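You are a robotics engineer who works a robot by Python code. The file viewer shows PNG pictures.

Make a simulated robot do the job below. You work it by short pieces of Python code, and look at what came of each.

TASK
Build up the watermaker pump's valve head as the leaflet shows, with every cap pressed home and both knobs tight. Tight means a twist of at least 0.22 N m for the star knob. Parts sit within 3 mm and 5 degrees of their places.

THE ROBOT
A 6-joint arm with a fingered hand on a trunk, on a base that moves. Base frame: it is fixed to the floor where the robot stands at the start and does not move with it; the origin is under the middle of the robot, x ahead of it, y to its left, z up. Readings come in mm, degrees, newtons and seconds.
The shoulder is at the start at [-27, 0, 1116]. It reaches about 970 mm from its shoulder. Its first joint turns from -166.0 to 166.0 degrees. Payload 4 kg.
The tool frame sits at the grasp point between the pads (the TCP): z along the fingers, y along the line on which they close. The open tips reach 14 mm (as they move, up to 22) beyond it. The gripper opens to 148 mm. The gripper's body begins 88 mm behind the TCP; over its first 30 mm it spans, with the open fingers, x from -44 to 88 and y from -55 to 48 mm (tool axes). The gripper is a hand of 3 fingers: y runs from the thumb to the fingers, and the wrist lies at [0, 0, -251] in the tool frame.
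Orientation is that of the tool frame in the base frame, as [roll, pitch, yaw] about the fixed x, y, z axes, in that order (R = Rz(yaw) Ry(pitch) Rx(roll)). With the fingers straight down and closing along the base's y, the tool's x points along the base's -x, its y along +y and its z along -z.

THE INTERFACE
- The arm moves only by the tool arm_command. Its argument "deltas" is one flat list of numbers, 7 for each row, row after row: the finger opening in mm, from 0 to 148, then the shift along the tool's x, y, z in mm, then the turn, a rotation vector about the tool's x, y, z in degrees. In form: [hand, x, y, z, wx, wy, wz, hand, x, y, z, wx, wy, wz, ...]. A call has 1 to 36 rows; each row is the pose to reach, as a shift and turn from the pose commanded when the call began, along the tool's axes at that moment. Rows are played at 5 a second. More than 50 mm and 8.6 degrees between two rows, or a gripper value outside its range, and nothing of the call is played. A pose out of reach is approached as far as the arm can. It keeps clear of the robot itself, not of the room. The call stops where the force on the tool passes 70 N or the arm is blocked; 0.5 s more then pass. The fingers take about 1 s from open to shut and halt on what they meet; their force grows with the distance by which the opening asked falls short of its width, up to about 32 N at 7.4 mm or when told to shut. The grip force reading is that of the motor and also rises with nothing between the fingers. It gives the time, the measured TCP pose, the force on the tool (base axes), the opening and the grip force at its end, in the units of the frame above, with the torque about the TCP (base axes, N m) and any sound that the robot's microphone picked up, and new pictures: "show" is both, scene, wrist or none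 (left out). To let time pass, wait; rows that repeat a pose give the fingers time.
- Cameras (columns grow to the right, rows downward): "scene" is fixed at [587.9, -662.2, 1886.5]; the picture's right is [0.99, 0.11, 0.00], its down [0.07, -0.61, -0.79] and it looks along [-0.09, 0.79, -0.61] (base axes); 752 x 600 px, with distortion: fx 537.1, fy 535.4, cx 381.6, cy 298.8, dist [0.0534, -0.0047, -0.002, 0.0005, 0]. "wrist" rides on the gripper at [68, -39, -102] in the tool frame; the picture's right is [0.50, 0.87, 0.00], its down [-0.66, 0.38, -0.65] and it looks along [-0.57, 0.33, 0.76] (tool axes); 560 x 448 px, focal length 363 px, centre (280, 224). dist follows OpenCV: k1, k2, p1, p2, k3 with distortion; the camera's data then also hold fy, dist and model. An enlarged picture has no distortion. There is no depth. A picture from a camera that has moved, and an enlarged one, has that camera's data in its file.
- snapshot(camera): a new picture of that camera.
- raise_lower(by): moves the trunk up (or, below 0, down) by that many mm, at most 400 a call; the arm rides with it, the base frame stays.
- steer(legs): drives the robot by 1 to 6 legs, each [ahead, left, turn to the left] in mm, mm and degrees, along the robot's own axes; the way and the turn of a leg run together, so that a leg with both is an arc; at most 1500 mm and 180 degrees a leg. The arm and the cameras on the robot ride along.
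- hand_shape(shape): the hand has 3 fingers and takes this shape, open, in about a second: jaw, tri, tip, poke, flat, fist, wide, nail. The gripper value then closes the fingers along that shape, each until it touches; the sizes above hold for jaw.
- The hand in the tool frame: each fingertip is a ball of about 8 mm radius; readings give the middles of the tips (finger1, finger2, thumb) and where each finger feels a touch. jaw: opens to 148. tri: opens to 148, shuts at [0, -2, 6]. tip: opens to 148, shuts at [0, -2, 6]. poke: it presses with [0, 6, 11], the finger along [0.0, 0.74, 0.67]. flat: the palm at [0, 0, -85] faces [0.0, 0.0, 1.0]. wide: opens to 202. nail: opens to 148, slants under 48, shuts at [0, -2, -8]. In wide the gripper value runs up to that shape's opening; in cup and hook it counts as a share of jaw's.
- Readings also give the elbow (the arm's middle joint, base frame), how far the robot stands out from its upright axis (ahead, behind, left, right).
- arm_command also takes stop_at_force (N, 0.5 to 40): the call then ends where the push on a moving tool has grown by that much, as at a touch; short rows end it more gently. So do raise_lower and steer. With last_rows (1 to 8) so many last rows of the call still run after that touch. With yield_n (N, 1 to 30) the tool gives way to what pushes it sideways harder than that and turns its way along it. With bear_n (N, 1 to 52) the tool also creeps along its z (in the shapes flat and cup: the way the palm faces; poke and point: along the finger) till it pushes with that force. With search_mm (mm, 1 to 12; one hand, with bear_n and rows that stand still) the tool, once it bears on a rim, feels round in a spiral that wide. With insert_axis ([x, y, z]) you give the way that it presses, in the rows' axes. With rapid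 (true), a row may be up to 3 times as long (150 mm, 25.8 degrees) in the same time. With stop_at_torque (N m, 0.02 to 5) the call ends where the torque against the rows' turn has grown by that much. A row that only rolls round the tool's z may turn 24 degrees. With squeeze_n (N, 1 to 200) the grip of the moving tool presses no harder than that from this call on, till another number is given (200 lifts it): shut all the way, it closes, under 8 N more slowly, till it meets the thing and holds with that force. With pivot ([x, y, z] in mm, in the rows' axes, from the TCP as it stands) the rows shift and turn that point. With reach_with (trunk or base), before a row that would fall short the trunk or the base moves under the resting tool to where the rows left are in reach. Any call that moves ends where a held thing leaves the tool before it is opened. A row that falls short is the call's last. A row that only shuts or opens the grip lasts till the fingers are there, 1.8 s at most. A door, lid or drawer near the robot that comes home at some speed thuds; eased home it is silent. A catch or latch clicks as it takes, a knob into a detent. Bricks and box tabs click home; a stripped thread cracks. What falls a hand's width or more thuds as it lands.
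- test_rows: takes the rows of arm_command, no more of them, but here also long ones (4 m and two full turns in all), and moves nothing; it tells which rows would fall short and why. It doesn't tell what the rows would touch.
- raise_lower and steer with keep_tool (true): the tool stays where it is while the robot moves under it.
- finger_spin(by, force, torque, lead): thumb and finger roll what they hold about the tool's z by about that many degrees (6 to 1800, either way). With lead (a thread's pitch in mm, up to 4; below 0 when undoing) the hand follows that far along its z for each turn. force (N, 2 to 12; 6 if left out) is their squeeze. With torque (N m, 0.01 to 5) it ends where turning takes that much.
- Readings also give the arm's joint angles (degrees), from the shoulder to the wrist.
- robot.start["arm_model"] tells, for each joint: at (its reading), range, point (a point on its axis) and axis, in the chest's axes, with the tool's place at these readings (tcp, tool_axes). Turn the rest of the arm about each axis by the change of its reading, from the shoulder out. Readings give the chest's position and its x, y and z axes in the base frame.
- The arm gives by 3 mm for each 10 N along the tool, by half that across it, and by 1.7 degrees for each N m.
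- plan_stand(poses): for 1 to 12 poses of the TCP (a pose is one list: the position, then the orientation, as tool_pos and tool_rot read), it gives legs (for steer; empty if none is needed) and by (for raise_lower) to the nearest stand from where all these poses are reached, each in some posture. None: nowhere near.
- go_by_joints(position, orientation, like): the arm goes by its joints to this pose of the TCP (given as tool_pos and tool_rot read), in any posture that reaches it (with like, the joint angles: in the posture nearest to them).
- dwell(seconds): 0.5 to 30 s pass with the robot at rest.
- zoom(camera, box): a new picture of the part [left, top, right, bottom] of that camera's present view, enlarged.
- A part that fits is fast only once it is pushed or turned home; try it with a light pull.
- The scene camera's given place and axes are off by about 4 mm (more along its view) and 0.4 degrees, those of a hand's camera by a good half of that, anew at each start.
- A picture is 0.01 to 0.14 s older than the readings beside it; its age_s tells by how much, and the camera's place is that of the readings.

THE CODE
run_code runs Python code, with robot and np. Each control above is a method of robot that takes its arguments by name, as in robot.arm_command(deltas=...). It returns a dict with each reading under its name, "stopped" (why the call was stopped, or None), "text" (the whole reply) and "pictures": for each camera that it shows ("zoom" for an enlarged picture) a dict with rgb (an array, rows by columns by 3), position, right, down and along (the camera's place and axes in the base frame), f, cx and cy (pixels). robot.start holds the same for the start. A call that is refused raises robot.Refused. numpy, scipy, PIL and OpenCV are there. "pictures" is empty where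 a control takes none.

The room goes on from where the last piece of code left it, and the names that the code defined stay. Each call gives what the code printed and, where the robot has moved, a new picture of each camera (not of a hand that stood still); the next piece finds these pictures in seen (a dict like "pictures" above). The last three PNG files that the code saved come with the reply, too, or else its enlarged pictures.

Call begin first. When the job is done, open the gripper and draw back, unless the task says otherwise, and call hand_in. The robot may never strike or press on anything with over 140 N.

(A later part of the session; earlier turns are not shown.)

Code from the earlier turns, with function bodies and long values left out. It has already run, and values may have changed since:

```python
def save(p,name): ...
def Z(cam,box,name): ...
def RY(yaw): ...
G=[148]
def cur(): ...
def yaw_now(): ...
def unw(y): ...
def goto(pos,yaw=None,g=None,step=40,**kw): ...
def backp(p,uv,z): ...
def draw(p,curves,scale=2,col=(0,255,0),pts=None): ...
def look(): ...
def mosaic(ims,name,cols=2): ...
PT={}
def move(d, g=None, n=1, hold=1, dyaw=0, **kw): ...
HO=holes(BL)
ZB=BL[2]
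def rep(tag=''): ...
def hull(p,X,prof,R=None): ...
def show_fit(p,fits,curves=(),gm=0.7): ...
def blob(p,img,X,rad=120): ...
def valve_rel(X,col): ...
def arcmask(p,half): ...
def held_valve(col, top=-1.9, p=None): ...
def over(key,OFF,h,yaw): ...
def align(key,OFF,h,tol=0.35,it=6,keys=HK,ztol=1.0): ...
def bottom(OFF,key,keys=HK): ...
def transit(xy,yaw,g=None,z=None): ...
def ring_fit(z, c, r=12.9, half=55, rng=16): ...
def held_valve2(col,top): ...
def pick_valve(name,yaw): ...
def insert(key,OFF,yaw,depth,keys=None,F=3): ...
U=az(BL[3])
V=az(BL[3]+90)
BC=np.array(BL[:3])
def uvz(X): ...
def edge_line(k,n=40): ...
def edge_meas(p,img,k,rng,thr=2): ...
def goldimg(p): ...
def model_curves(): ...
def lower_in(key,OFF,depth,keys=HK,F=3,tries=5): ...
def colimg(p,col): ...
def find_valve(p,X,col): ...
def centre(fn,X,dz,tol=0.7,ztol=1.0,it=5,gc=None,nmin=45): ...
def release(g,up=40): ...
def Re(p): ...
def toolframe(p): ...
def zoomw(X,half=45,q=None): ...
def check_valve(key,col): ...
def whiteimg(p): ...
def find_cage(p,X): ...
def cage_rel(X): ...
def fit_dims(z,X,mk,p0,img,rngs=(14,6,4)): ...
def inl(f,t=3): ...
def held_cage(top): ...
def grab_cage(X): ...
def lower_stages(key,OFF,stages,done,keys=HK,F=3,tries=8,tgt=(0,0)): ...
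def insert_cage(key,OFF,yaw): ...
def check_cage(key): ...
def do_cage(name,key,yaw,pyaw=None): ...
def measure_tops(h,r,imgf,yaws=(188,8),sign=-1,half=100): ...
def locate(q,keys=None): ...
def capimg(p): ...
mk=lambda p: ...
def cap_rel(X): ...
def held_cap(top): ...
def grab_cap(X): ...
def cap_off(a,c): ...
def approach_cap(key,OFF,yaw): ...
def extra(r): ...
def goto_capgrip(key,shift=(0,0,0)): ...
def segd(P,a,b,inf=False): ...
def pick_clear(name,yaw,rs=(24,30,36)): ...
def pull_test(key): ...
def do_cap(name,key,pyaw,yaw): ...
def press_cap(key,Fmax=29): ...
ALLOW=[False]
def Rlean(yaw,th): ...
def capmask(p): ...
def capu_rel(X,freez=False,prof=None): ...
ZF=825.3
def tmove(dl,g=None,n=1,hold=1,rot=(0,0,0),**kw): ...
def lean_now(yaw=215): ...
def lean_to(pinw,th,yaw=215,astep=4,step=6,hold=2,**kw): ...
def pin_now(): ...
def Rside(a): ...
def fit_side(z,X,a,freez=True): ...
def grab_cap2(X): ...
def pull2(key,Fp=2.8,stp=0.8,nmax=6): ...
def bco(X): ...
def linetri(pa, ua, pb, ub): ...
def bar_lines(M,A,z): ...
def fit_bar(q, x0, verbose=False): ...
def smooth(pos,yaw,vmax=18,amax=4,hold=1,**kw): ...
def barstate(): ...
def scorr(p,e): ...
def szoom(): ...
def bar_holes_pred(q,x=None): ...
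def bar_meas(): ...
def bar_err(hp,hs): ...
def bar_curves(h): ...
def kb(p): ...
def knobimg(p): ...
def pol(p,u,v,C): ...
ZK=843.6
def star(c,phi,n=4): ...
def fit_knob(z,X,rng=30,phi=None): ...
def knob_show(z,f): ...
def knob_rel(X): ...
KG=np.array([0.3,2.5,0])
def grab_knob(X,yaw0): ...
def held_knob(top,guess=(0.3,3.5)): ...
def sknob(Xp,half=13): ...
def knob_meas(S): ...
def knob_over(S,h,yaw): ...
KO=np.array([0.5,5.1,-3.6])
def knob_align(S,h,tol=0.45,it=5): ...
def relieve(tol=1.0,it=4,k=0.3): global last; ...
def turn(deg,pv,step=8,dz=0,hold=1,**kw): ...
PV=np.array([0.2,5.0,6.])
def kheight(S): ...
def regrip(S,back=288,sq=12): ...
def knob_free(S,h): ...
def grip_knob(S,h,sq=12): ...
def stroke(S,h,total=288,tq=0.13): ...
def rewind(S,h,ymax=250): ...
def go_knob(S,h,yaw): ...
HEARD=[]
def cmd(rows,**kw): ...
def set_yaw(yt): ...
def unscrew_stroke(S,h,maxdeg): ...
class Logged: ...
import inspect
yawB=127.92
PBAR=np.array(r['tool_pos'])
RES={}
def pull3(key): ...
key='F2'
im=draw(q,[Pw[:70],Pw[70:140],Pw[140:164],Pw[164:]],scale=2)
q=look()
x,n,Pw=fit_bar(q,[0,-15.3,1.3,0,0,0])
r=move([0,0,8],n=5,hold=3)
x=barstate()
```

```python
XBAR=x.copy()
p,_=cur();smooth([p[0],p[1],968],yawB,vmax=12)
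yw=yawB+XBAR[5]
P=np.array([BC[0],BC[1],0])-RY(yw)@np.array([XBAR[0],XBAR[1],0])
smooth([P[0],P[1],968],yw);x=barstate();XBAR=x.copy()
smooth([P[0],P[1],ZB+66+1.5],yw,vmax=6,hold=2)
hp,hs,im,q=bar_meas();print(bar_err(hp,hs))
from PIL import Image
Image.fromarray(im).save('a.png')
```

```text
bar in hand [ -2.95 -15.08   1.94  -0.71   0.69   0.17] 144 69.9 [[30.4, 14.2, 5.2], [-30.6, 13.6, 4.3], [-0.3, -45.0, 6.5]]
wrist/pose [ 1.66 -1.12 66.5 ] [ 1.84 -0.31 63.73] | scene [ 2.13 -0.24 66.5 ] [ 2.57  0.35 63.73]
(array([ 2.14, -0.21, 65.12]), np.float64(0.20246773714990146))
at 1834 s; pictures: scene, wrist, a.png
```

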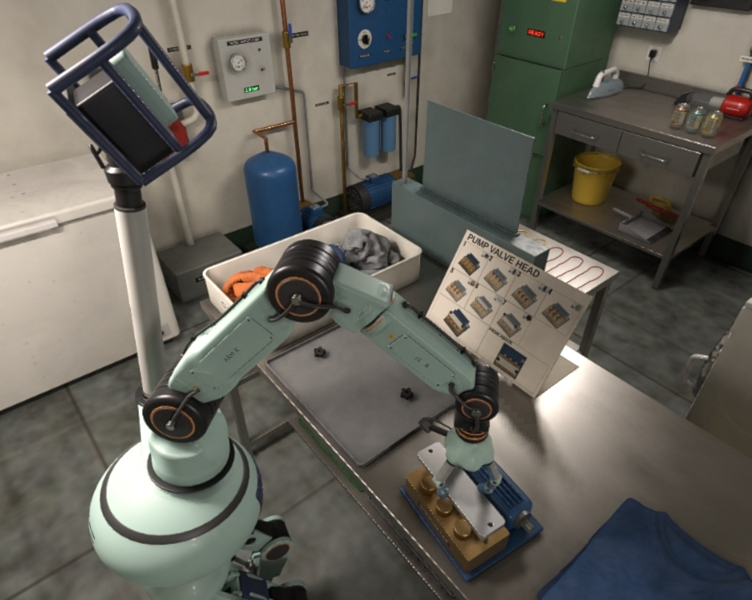

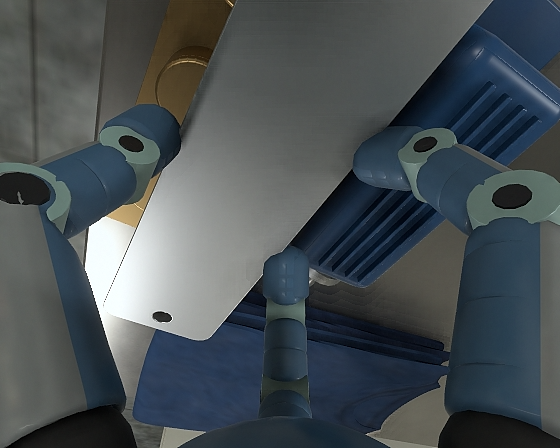

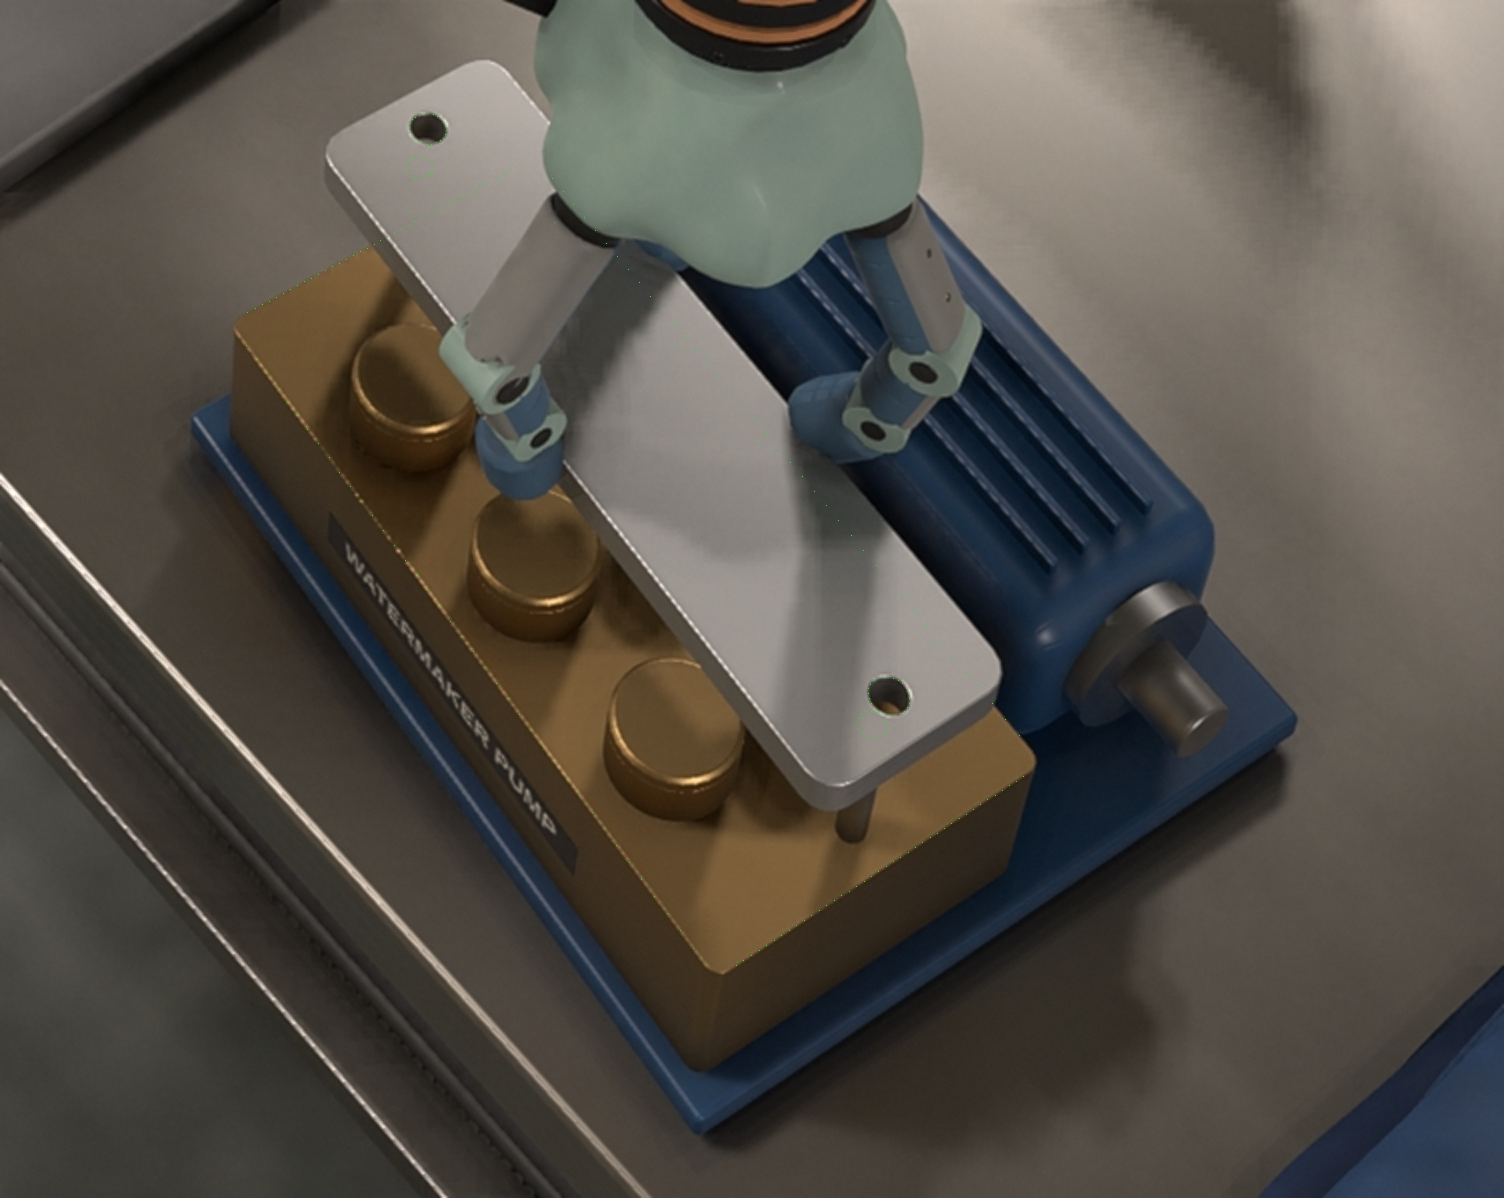

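```python
for i in range(6):
    m,a=bar_err(hp,hs);print(m,a)
    if np.hypot(m[0],m[1])<0.55 and abs(a)<0.25 and m[2]<64: break
    move(-(m[0]*U+m[1]*V)*0.85+[0,0,63-m[2]],hold=2,dyaw=-a*0.8 if abs(a)>0.2 else 0,stop_at_force=3)
    XBAR=barstate();hp,hs,im,q=bar_meas()
m,a=bar_err(hp,hs)
if np.hypot(m[0],m[1])<0.8:
    r=move([0,0,-14],n=14,hold=1,stop_at_force=2.5);print(r['stopped'],r['tool_pos'],r['ft_force'],r['moment'])
    r=robot.dwell(seconds=0.6);print(r['mean force'],r['moment'])
    XBAR=barstate();hp,hs,im,q=bar_meas()
save(szoom(),'a.png')
```

```text
[ 2.14 -0.21 65.12] 0.20246773714990146
bar in hand [ -2.96 -15.12   1.85  -0.74   0.76   0.15] 141 69.9 [[30.4, 13.8, 5.9], [-30.5, 13.7, 4.4], [0.5, -45.0, 5.8]]
wrist/pose [-0.06 -1.21 65.59] [ 0.13 -0.63 62.96] | scene [ 0.98 -1.17 65.59] [ 1.28 -0.57 62.96]
[ 0.75 -0.89 64.28] 0.18102081415283355
bar in hand [ -2.72 -15.15   1.84  -0.78   0.53   0.26] 139 69.9 [[30.7, 14.0, 5.2], [-30.5, 13.3, 5.2], [0.8, -44.3, 6.4]]
wrist/pose [-2.31  0.97 63.53] [-2.12  1.41 61.41] | scene [-0.89  0.56 63.53] [-0.53  0.98 61.41]
[-1.24  0.92 62.47] 0.12949479309770295
bar in hand [ -2.92 -15.16   1.86  -0.74   0.72   0.2 ] 145 69.9 [[30.4, 13.8, 5.4], [-30.2, 13.9, 5.2], [-0.1, -44.0, 5.9]]
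wrist/pose [-0.89 -0.37 63.59] [-0.71  0.09 61.05] | scene [-0.93 -0.15 63.59] [-0.36  0.28 61.05]
[-0.7  -0.01 62.32] 0.13446748027489236
bar in hand [ -2.93 -15.15   1.86  -0.74   0.73   0.19] 145 69.9 [[29.3, 14.1, 4.4], [-30.9, 14.4, 5.8], [-0.1, -44.0, 6.1]]
wrist/pose [-1.63 -2.09 65.05] [-1.45 -1.52 62.15] | scene [ 0.45 -0.85 65.05] [ 0.83 -0.45 62.15]
[-0.12 -1.05 63.6 ] 0.1406160215868962
bar in hand [ -2.95 -15.15   1.88  -0.76   0.72   0.2 ] 140 69.9 [[29.6, 14.1, 4.5], [-30.7, 13.5, 5.4], [0.0, -44.0, 6.5]]
wrist/pose [ 0.28  0.28 64.21] [ 0.46  0.77 61.53] | scene [ 0.96  0.35 64.21] [ 1.43  0.85 61.53]
[ 0.91  0.57 62.87] 0.15049571705190856
bar in hand [ -2.91 -15.17   1.85  -0.73   0.73   0.19] 140 69.9 [[30.3, 13.8, 5.3], [-29.8, 14.5, 5.1], [0.0, -43.4, 5.1]]
wrist/pose [ 0.27 -0.44 64.24] [ 0.46  0.27 61.76] | scene [ 0.72 -0.47 64.24] [ 1.24 -0.17 61.76]
None [678.4, -12.9, 932.8] [-0.3, -0.4, -3.6] [0.06, -0.09, -0.01]
[-0.24, -0.57, -3.79] [0.04, -0.05, 0.01]
bar in hand [ -2.81 -15.42   1.81  -0.83   0.83   0.14] 140 70.5 [[31.0, 13.8, 5.3], [-30.3, 14.4, 5.4], [0.1, -43.5, 6.0]]
wrist/pose [-0.28 -0.23 50.36] [-0.11  0.61 47.1 ] | scene [ 0.59 -0.48 50.36] [ 0.78  0.15 47.1 ]
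at 1843 s; pictures: scene, wrist, a.png
```

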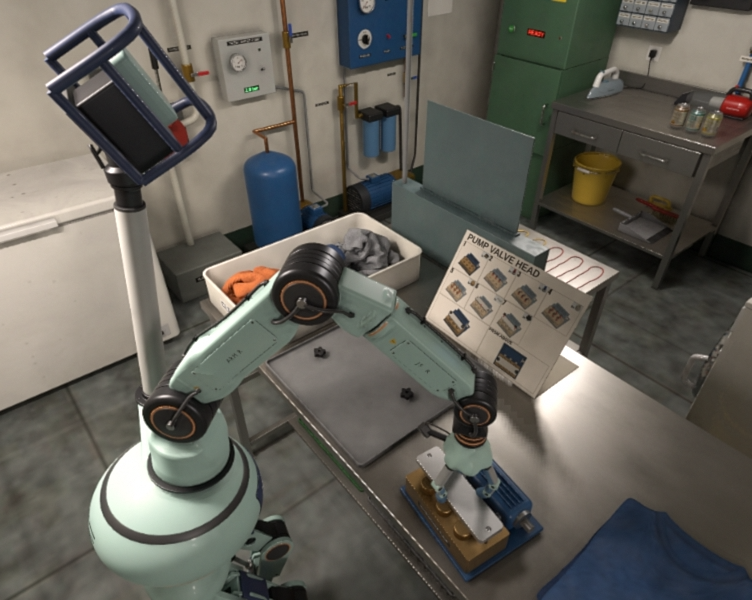

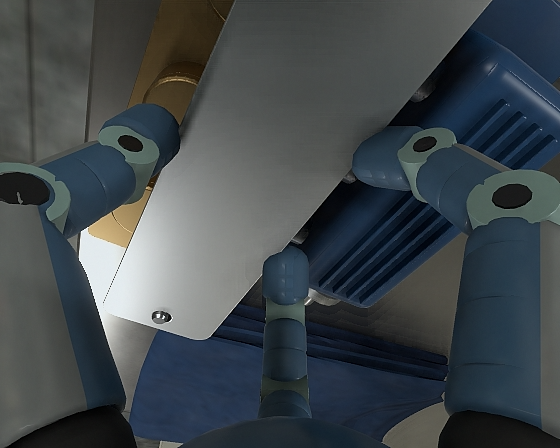

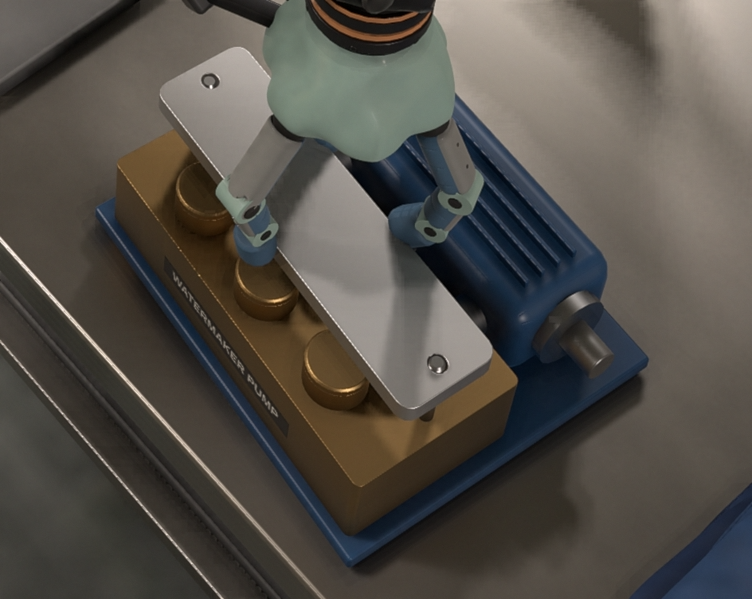

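```python
r=move([0,0,-12],n=8,hold=1,stop_at_force=2.5);print(r['stopped'],r['tool_pos'],r['ft_force'],r['moment'])
if not r['stopped']:
    r=move([0,0,-9],n=12,hold=1,stop_at_force=3.5);print(r['stopped'],r['tool_pos'],r['ft_force'],r['moment'])
r=robot.dwell(seconds=0.6);print(r['mean force'],r['moment'],r.get('touch'))
XBAR=barstate();hp,hs,im,q=bar_meas()
save(szoom(),'a.png')
```

```text
None [678.3, -11.5, 923.0] [0.7, -1.7, -3.7] [0.01, -0.05, 0.06]
STOPPED: stopped in row 10: the force on the tool changed by as much as was asked; the commanded pose now lies on the row's line, as far along as the tool got
stopped in row 10: the force on the tool changed by as much as was asked; the commanded pose now lies on the row's line, as far along as the tool got [676.4, -13.1, 917.2] [0.3, 0.6, -1.5] [-0.05, 0.01, -0.01]
[0.0, 0.53, -2.06] [-0.04, -0.02, 0.0] [[29.5, 13.4, 5.4], [-31.1, 14.1, 5.0], [0.0, -43.6, 5.9]]
bar in hand [ -2.51 -15.6    1.75  -0.68   0.37   0.16] 138 70.4 [[30.6, 14.5, 5.2], [-30.0, 13.7, 4.9], [-0.7, -44.2, 6.2]]
wrist/pose [-0.66 -1.56 33.81] [-0.46 -1.02 32.41] | scene [ 0.51 -1.6  33.81] [ 0.88 -1.05 32.41]
at 1848 s; pictures: scene, wrist, a.png
```

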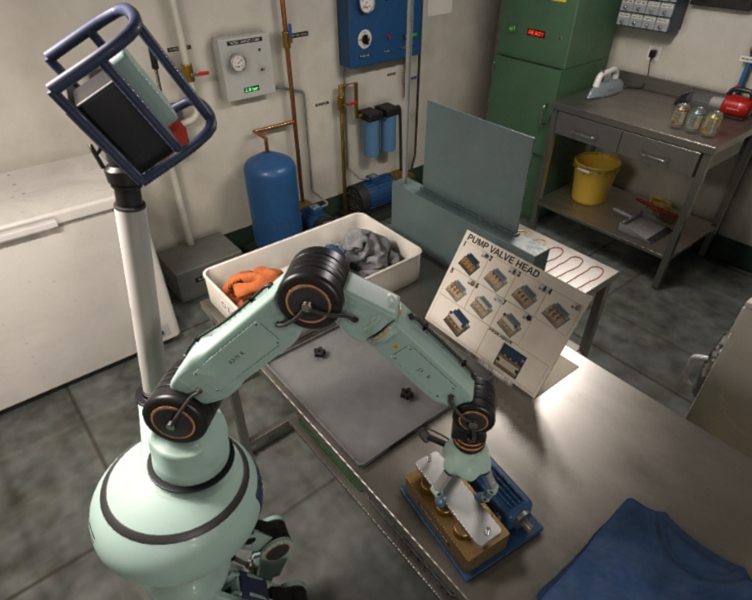

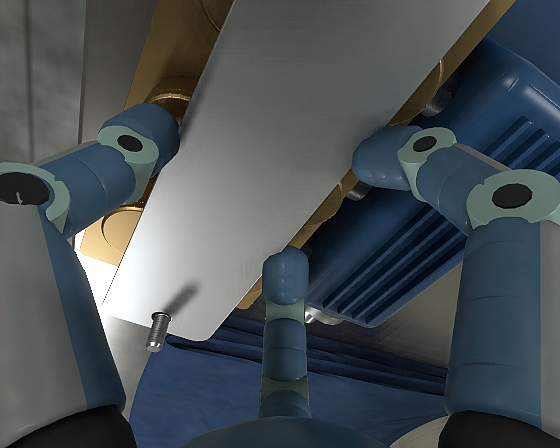

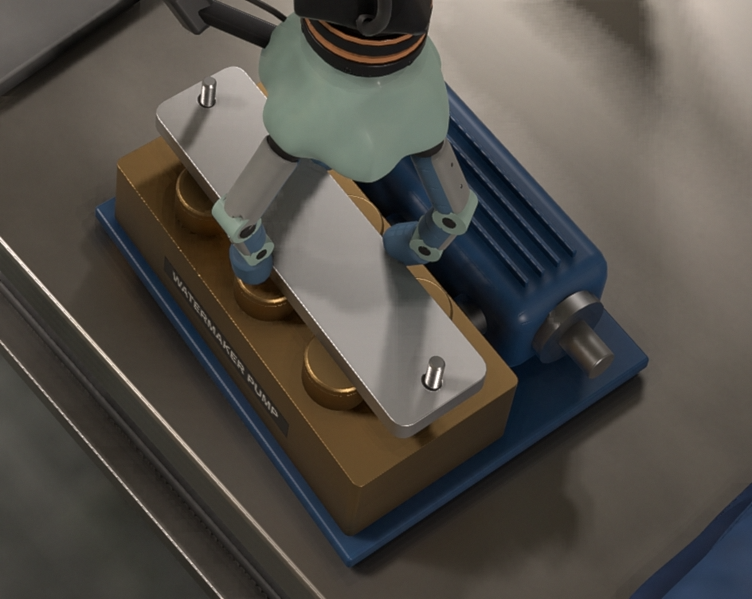

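```python
r=move(V*0.9+[0,0,-0.6],hold=2);print(r['mean force'],r['moment'])
hp,hs,im,q=bar_meas()
ALLOW[0]=True
r=cmd([[g,0,0,0,0,0,0] for g in (66,70,74,78,82,86,86)]);print(r['opening'],r['mean force'],r.get('touch'))
ALLOW[0]=False
r=move([0,0,30],n=6,hold=1,stop_at_force=3);print(r['stopped'],r['tool_pos'])
p,_=cur();goto([p[0],p[1],1005],yawB)
r=robot.hand_shape(shape='tip');G[0]=148;last=r
cmd([[50,0,0,0,0,0,0]]*4,squeeze_n=200)
transit(PT['knob1'],150,g=50)
zs=szoom();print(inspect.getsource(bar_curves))
Image.fromarray(draw(zs,bar_curves(30.3),scale=2)).save('a.png');print(HEARD)
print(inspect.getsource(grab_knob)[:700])
```

```text
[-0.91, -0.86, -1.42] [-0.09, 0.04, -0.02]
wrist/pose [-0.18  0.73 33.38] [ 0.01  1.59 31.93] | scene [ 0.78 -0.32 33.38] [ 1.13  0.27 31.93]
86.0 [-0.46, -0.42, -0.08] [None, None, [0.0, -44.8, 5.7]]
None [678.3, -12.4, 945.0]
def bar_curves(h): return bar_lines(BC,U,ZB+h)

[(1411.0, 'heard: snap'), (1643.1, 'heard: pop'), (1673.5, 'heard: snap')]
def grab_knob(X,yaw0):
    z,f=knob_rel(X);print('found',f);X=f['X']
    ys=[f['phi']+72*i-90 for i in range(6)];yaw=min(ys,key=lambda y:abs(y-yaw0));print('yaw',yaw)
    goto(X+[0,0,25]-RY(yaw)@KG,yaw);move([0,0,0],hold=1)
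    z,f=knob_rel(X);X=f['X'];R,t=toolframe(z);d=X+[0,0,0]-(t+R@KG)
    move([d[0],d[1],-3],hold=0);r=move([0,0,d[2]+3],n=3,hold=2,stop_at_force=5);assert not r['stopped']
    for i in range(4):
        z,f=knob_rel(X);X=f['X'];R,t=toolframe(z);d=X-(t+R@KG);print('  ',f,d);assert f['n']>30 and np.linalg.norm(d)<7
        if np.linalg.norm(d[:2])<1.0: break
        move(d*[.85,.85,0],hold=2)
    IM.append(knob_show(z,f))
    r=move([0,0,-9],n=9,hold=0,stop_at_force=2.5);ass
at 1861 s; pictures: scene, wrist, a.png
```

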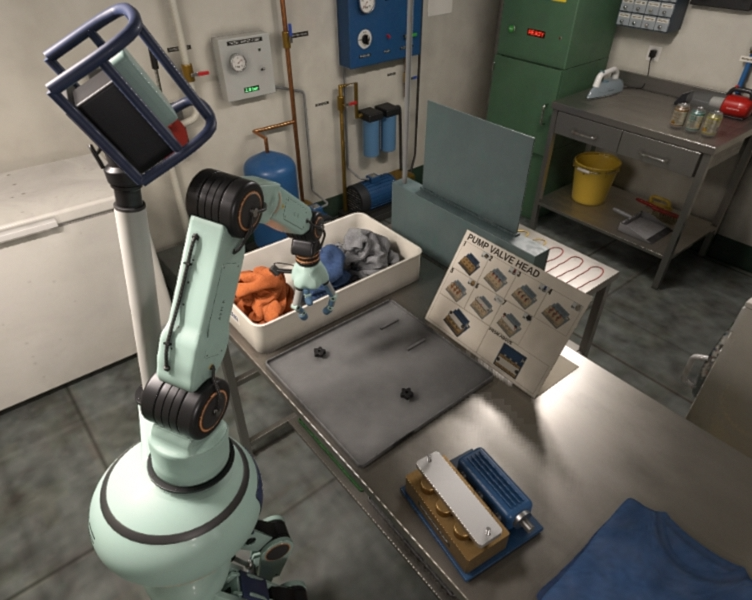

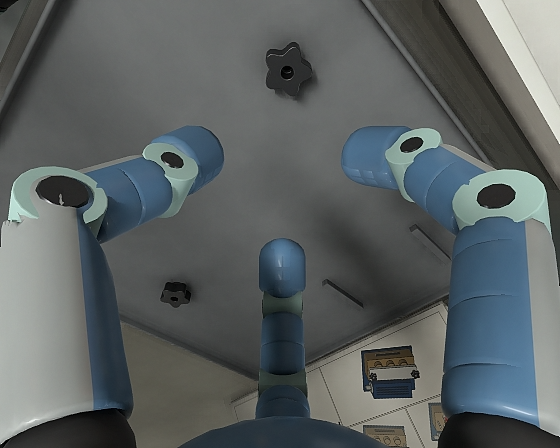

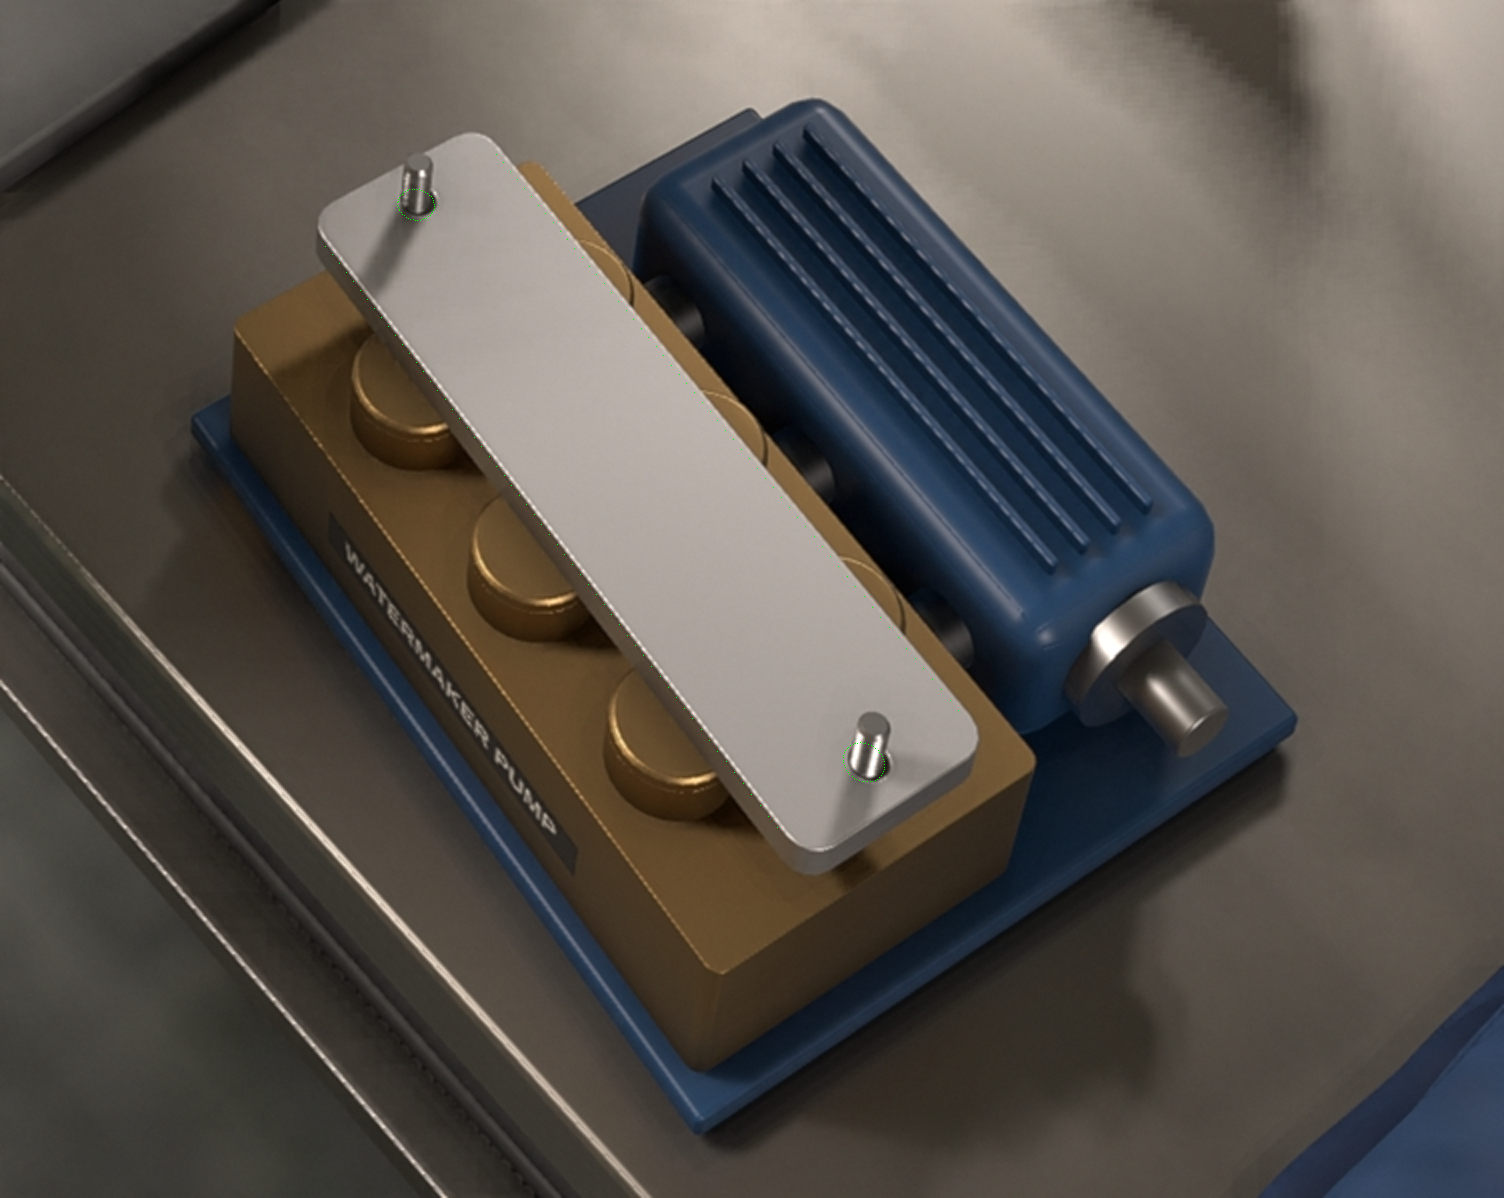

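```python
X=np.array([*PT['knob1'][:2],ZK]);print(KG)
q=look();uv=np.array([[287.,72.]]);X=backp(q,uv,ZK)[0];print(X)
goto(X+[0,0,60]-RY(150)@KG,150,g=50);move([0,0,0],hold=1)
z,f=knob_rel(X);print(f);Image.fromarray(knob_show(z,f)).save('a.png');X1=f['X']
zz=Z('scene',[270,300,390,396],'b.png')
```

```text
[0.3 2.5 0. ]
[286.51 431.17 843.6 ]
{'X': array([288.01, 429.35, 843.6 ]), 'n': 70, 'phi': np.float64(16.484500300356117), 'Xs': array([288.16, 429.39, 843.6 ]), 'sc': np.float64(3.6924328804016113)}
at 1862 s; pictures: scene, wrist, a.png, b.png
```

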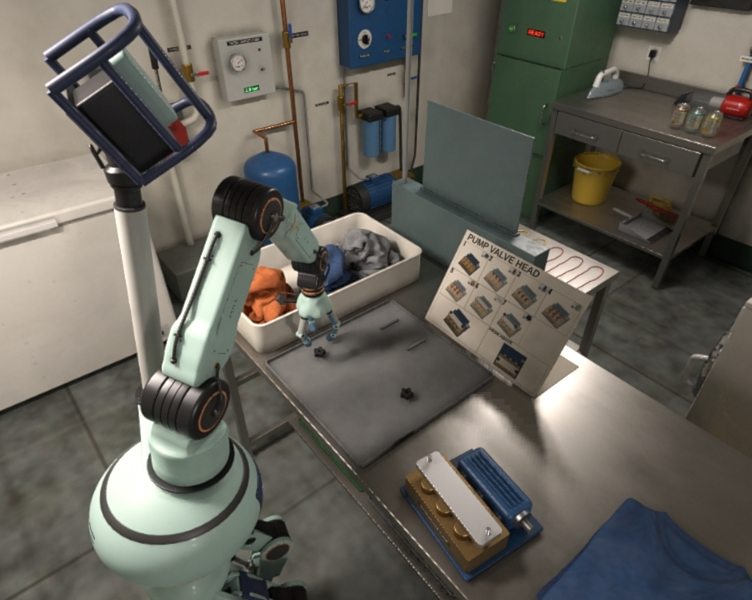

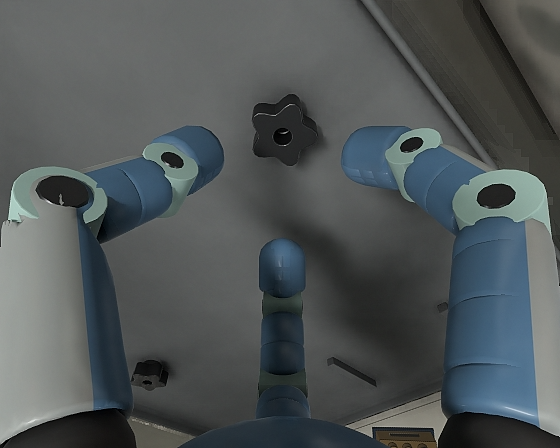

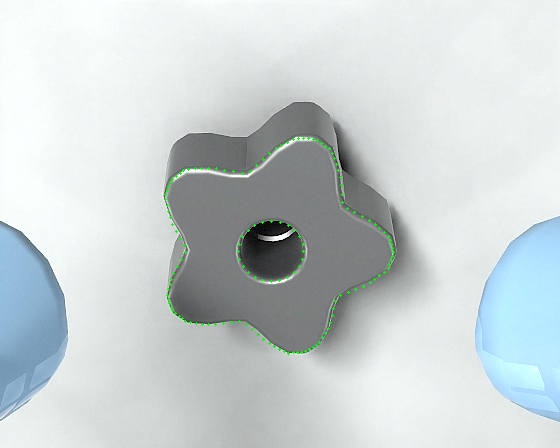

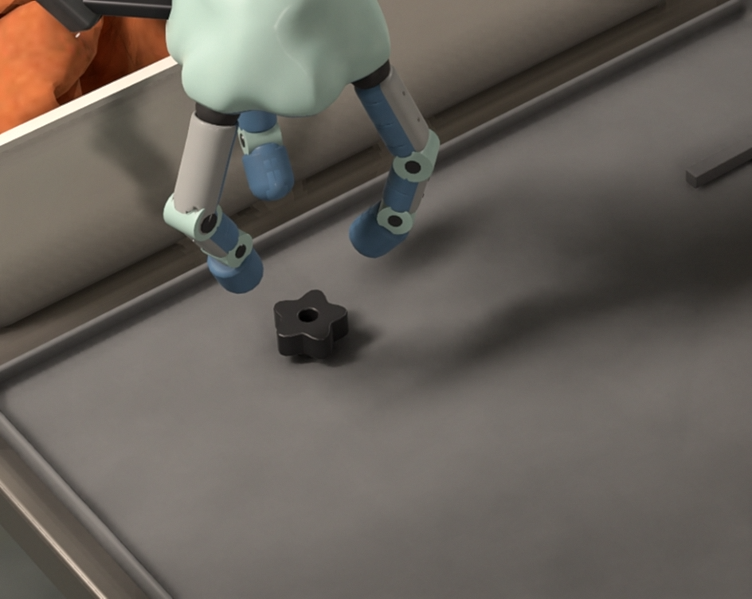

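```python
IM=[]
goto(X1+[0,0,35]-RY(143)@KG,143,g=50);move([0,0,0],hold=1)
top=grab_knob(X1,143)
a=held_knob(top);print(top,a,KO)
Image.fromarray(mosaic(IM) if len(IM)>1 else IM[0]).save('a.png') if not isinstance(mosaic(IM),type(None)) else None
```

```text
found {'X': array([286.98, 429.94, 843.6 ]), 'n': 66, 'phi': np.float64(16.41660621991672), 'Xs': array([287.14, 430.04, 843.6 ]), 'sc': np.float64(3.545008420944214)}
yaw 142.41660621991673
   {'X': array([288.07, 429.34, 843.6 ]), 'n': 66, 'phi': np.float64(16.90535565285907), 'Xs': array([288.4 , 429.46, 843.6 ]), 'sc': np.float64(3.587801694869995)} [ 0.16 -0.61 -0.54]
STOPPED: stopped in row 8: the force on the tool changed by as much as was asked; the commanded pose now lies on the row's line, as far along as the tool got
28.8 7.7 [[18.5, 10.1, 5.4], [-18.2, 10.3, 4.6], [0.7, -20.3, 5.1]] [[13.3, 10.1, 5.1], [-12.9, 9.6, 5.4], [-0.5, -13.7, 5.2]]
touch tcp [285.68 429.04 839.47] top 0.2650118547242073
27.8 [[18.5, 10.1, 5.4], [-16.6, 9.2, 4.8], [-0.5, -18.9, 4.6]] [[13.0, 9.0, 5.6], [-12.7, 9.0, 5.2], [0.4, -14.3, 5.2]]
held knob [-2.19  5.8  -0.27] [-2.63  6.05 -0.27] 60 16.25070317736041
0.2650118547242073 [-2.19  5.8  -0.27] [ 0.5  5.1 -3.6]
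Traceback (most recent call last):
  File "code127", line 5, in <module>
    Image.fromarray(mosaic(IM) if len(IM)>1 else IM[0]).save('a.png') if not isinstance(mosaic(IM),type(None)) else None
                                                                                        ~~~~~~^^^^
TypeError: mosaic() missing 1 required positional argument: 'name'
at 1872 s; pictures: scene, wrist, 2591_zoom.png, 2597_zoom.png, 2601_zoom.png
```

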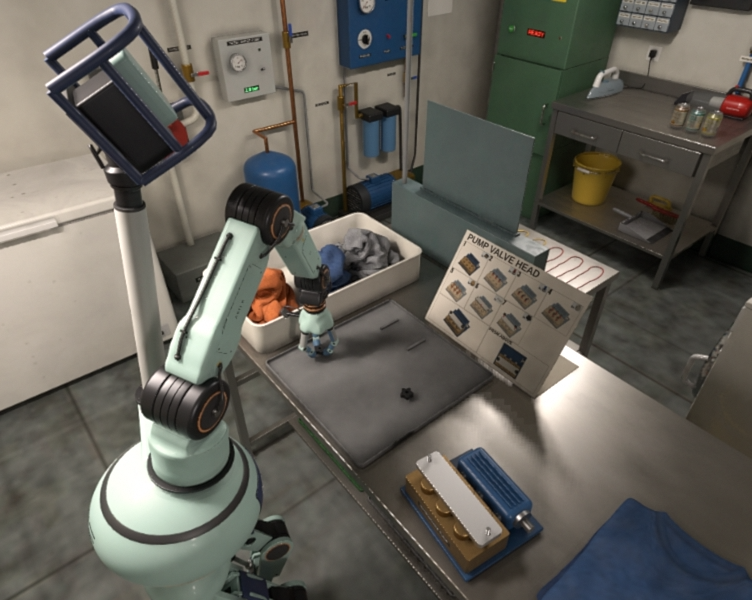

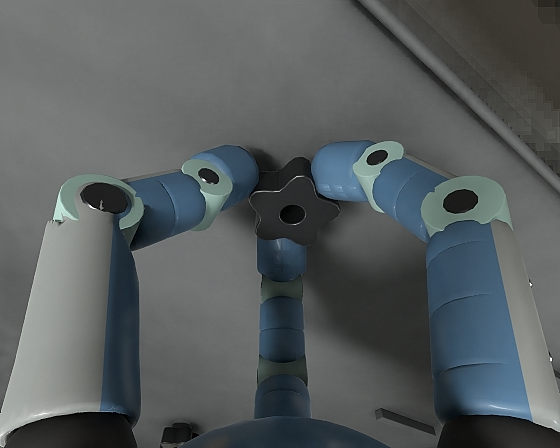

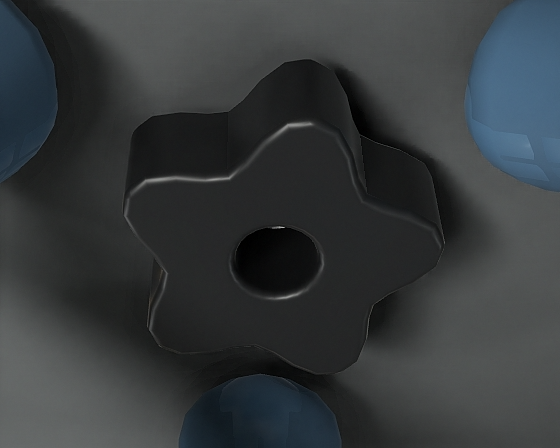

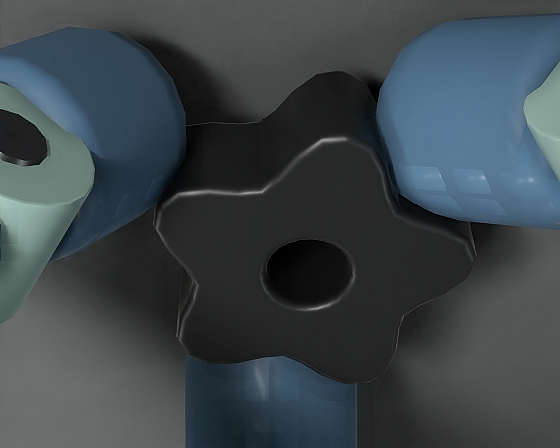

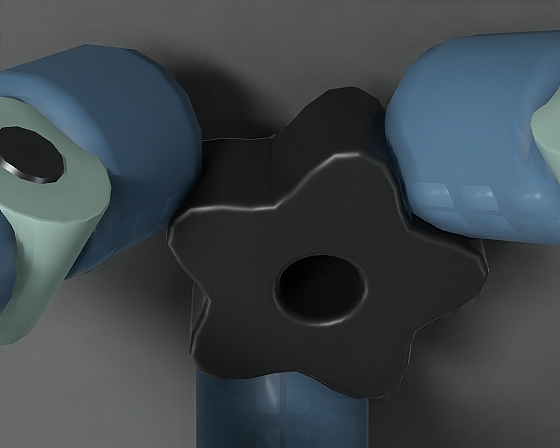

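```python
a=held_knob(3.0);KO=np.array([a[0],a[1],-3.0]);print(KO)
p,_=cur();smooth([p[0],p[1],1000],yaw_now(),vmax=16)
P=knob_over('S2',76,120)
smooth([P[0],P[1],1000],120,vmax=25);smooth(P,120,vmax=8,hold=2);print(last['opening'],last.get('touch'))
Xt,Xw,Xs_,ims=knob_meas('S2');mosaic(ims,'a.png')
```

```text
held knob [-0.45  4.53 -3.  ] [-0.59  4.67 -3.  ] 64 16.516451856435545
[-0.45  4.53 -3.  ]
28.1 [[13.2, 9.6, 4.3], [-13.3, 9.3, 5.4], [0.1, -14.0, 5.4]]
wrist [ 1.38  0.39 75.81] 60 [9, 15, 6] scene [ 0.76  0.21 75.81] 26 tri [ 0.97  0.07 76.37] [0.12, 0.12] in hand [-0.03  5.5  -3.56]
at 1886 s; pictures: scene, wrist, a.png
```

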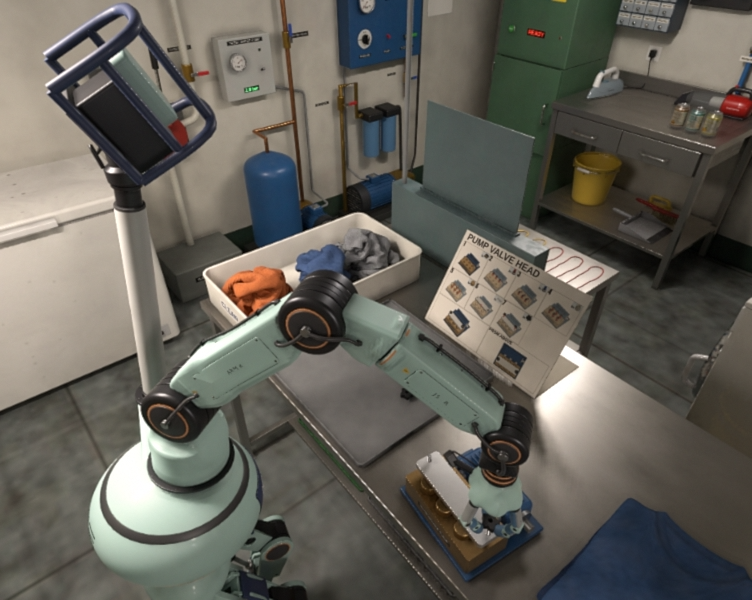

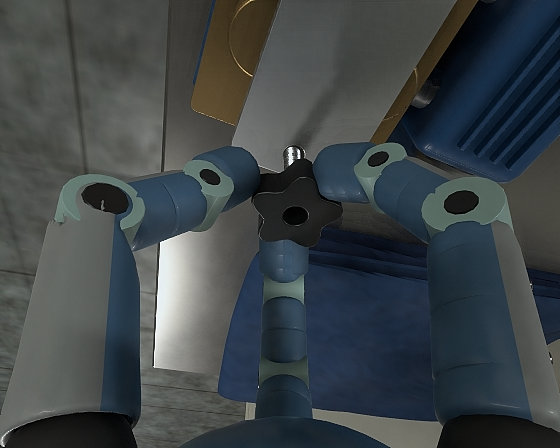

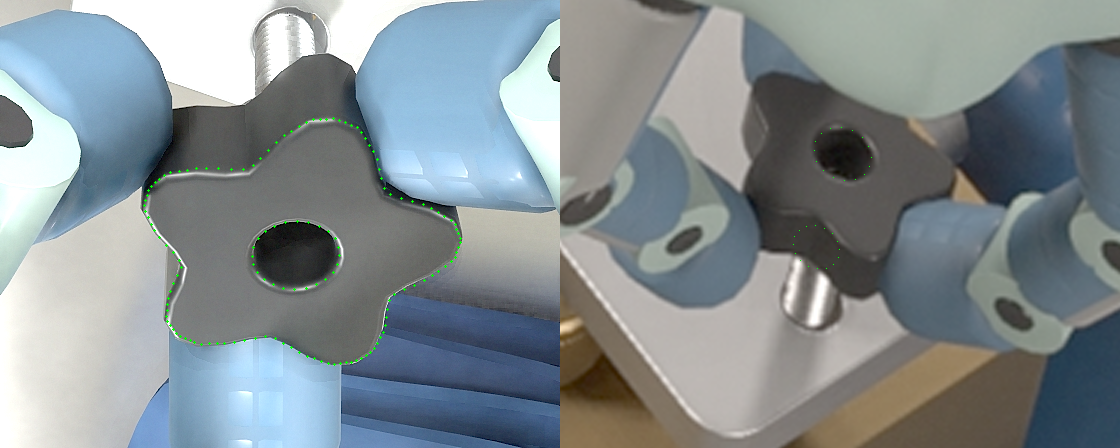

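```python
KO=np.array([0.0,5.5,-3.55])
d,ims=knob_align('S2',69.8,tol=0.5,it=6);print(d)
if np.linalg.norm(d[:2])<0.8:
    r=move([0,0,-9],n=12,hold=0,stop_at_force=3);print(r['stopped'],r['ft_force'])
    F=relieve(1.0,it=2)
    Xt,Xw,Xs_,ims=knob_meas('S2')
mosaic(ims,'a.png')
```

```text
wrist [ 0.93  0.2  76.39] 59 [9, 14, 7] scene [ 0.99 -0.14 76.39] 28 tri [ 0.97  0.05 76.36] [0.16, 0.16] in hand [-0.08  5.5  -3.53]
wrist [-0.74 -0.04 70.48] 62 [10, 13, 7] scene [-0.34 -0.57 70.48] 25 tri [-0.48 -0.17 70.13] [0.2, 0.2] in hand [-0.3   5.55 -3.21]
wrist [-0.43 -0.01 69.31] 60 [10, 14, 4] scene [-0.31 -0.58 69.31] 25 tri [-0.35 -0.27 69.21] [0.24, 0.24] in hand [-0.14  5.39 -3.45]
[ 0.43 -0.11  0.59]
None [0.1, 0.6, -0.5]
  F [-0.26 -0.25 -0.3 ] [0.0, 0.0, 0.0]
wrist [-0.24  0.33 63.23] 64 [10, 13, 5] scene [ 0.54 -0.29 63.23] 27 tri [ 0.28  0.3  62.56] [0.24, 0.24] in hand [-0.63  5.44 -2.88]
at 1891 s; pictures: scene, wrist, a.png
```

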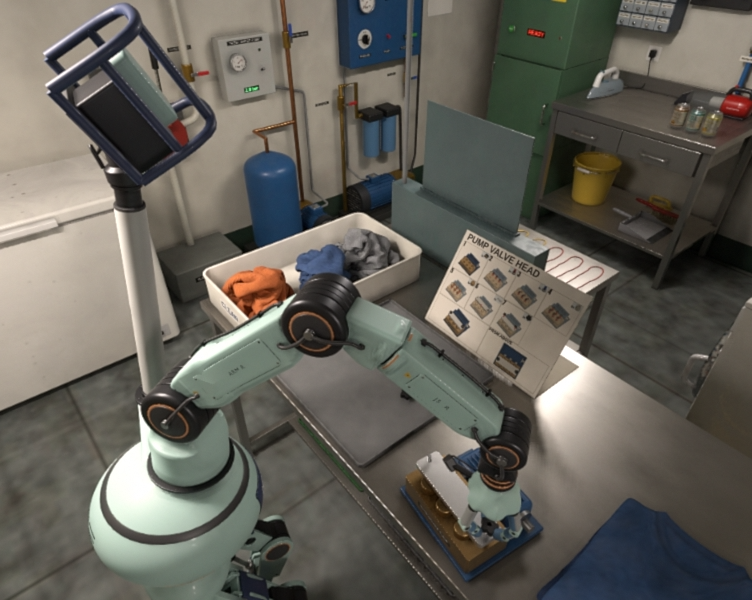

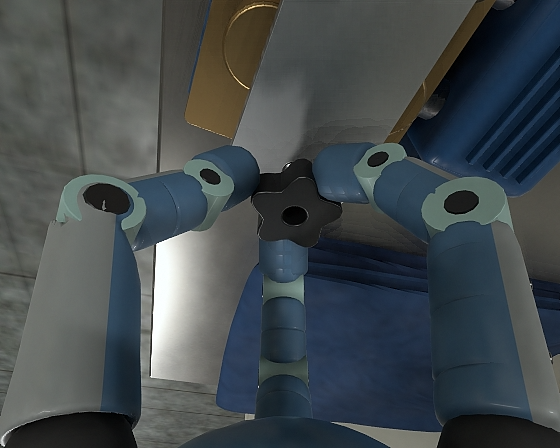

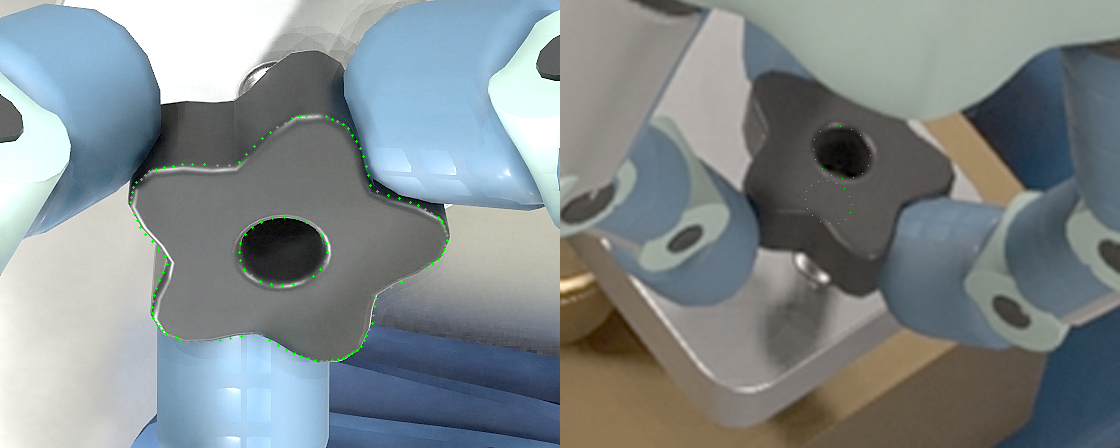

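```python
for i in range(3):
    r=move([0,0,-9],n=12,hold=0,stop_at_force=3.5);print(r['stopped'],r['ft_force'])
    F=relieve(1.0,it=2)
    Xt,Xw,Xs_,ims=knob_meas('S2');h=Xt[2]-ZB
    if h<56.6: break
print(h)
assert 54.5<h<56.8
y0=unw(yaw_now())
r=turn(120,PV,bear_n=3,stop_at_torque=0.15);print(r['stopped'],r['ft_force'],r['moment'],r['tool_pos'],r['tool_rot'],extra(r))
TURN={'S2':y0-unw(yaw_now())};print(TURN)
relieve(1.2,it=2)
h,phi,im,o=knob_free('S2',h);mosaic(ims+[im],'a.png')
```

```text
STOPPED: stopped in row 9: the force on the tool changed by as much as was asked; the commanded pose now lies on the row's line, as far along as the tool got
stopped in row 9: the force on the tool changed by as much as was asked; the commanded pose now lies on the row's line, as far along as the tool got [-0.2, -0.5, -0.9]
  F [ 0.57 -1.76 -2.  ] [-0.04, 0.01, 0.0]
  F [-0.04 -0.26 -1.83] [0.0, 0.02, 0.01]
wrist [ 0.2   0.42 56.71] 60 [10, 11, 8] scene [ 0.43 -0.08 56.71] 30 tri [ 0.36  0.21 56.56] [0.2, 0.2] in hand [-0.47  5.44 -3.4 ]
56.55622053013474
None [2.9, 1.0, 2.6] [0.02, 0.0, 0.09] [724.7, -93.5, 934.1] [179.8, 0.0, -0.5] []
{'S2': 120.4}
  F [3.2  0.66 2.62] [-0.02, -0.04, 0.1]
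  F [1.58 0.46 4.18] [-0.02, 0.01, 0.03]
knob S2 height 54.75 off [ 0.57 -0.04] phi 17.9 3.72 [3, 24, 12] tcp 50.59
at 1902 s; pictures: scene, wrist, a.png
```

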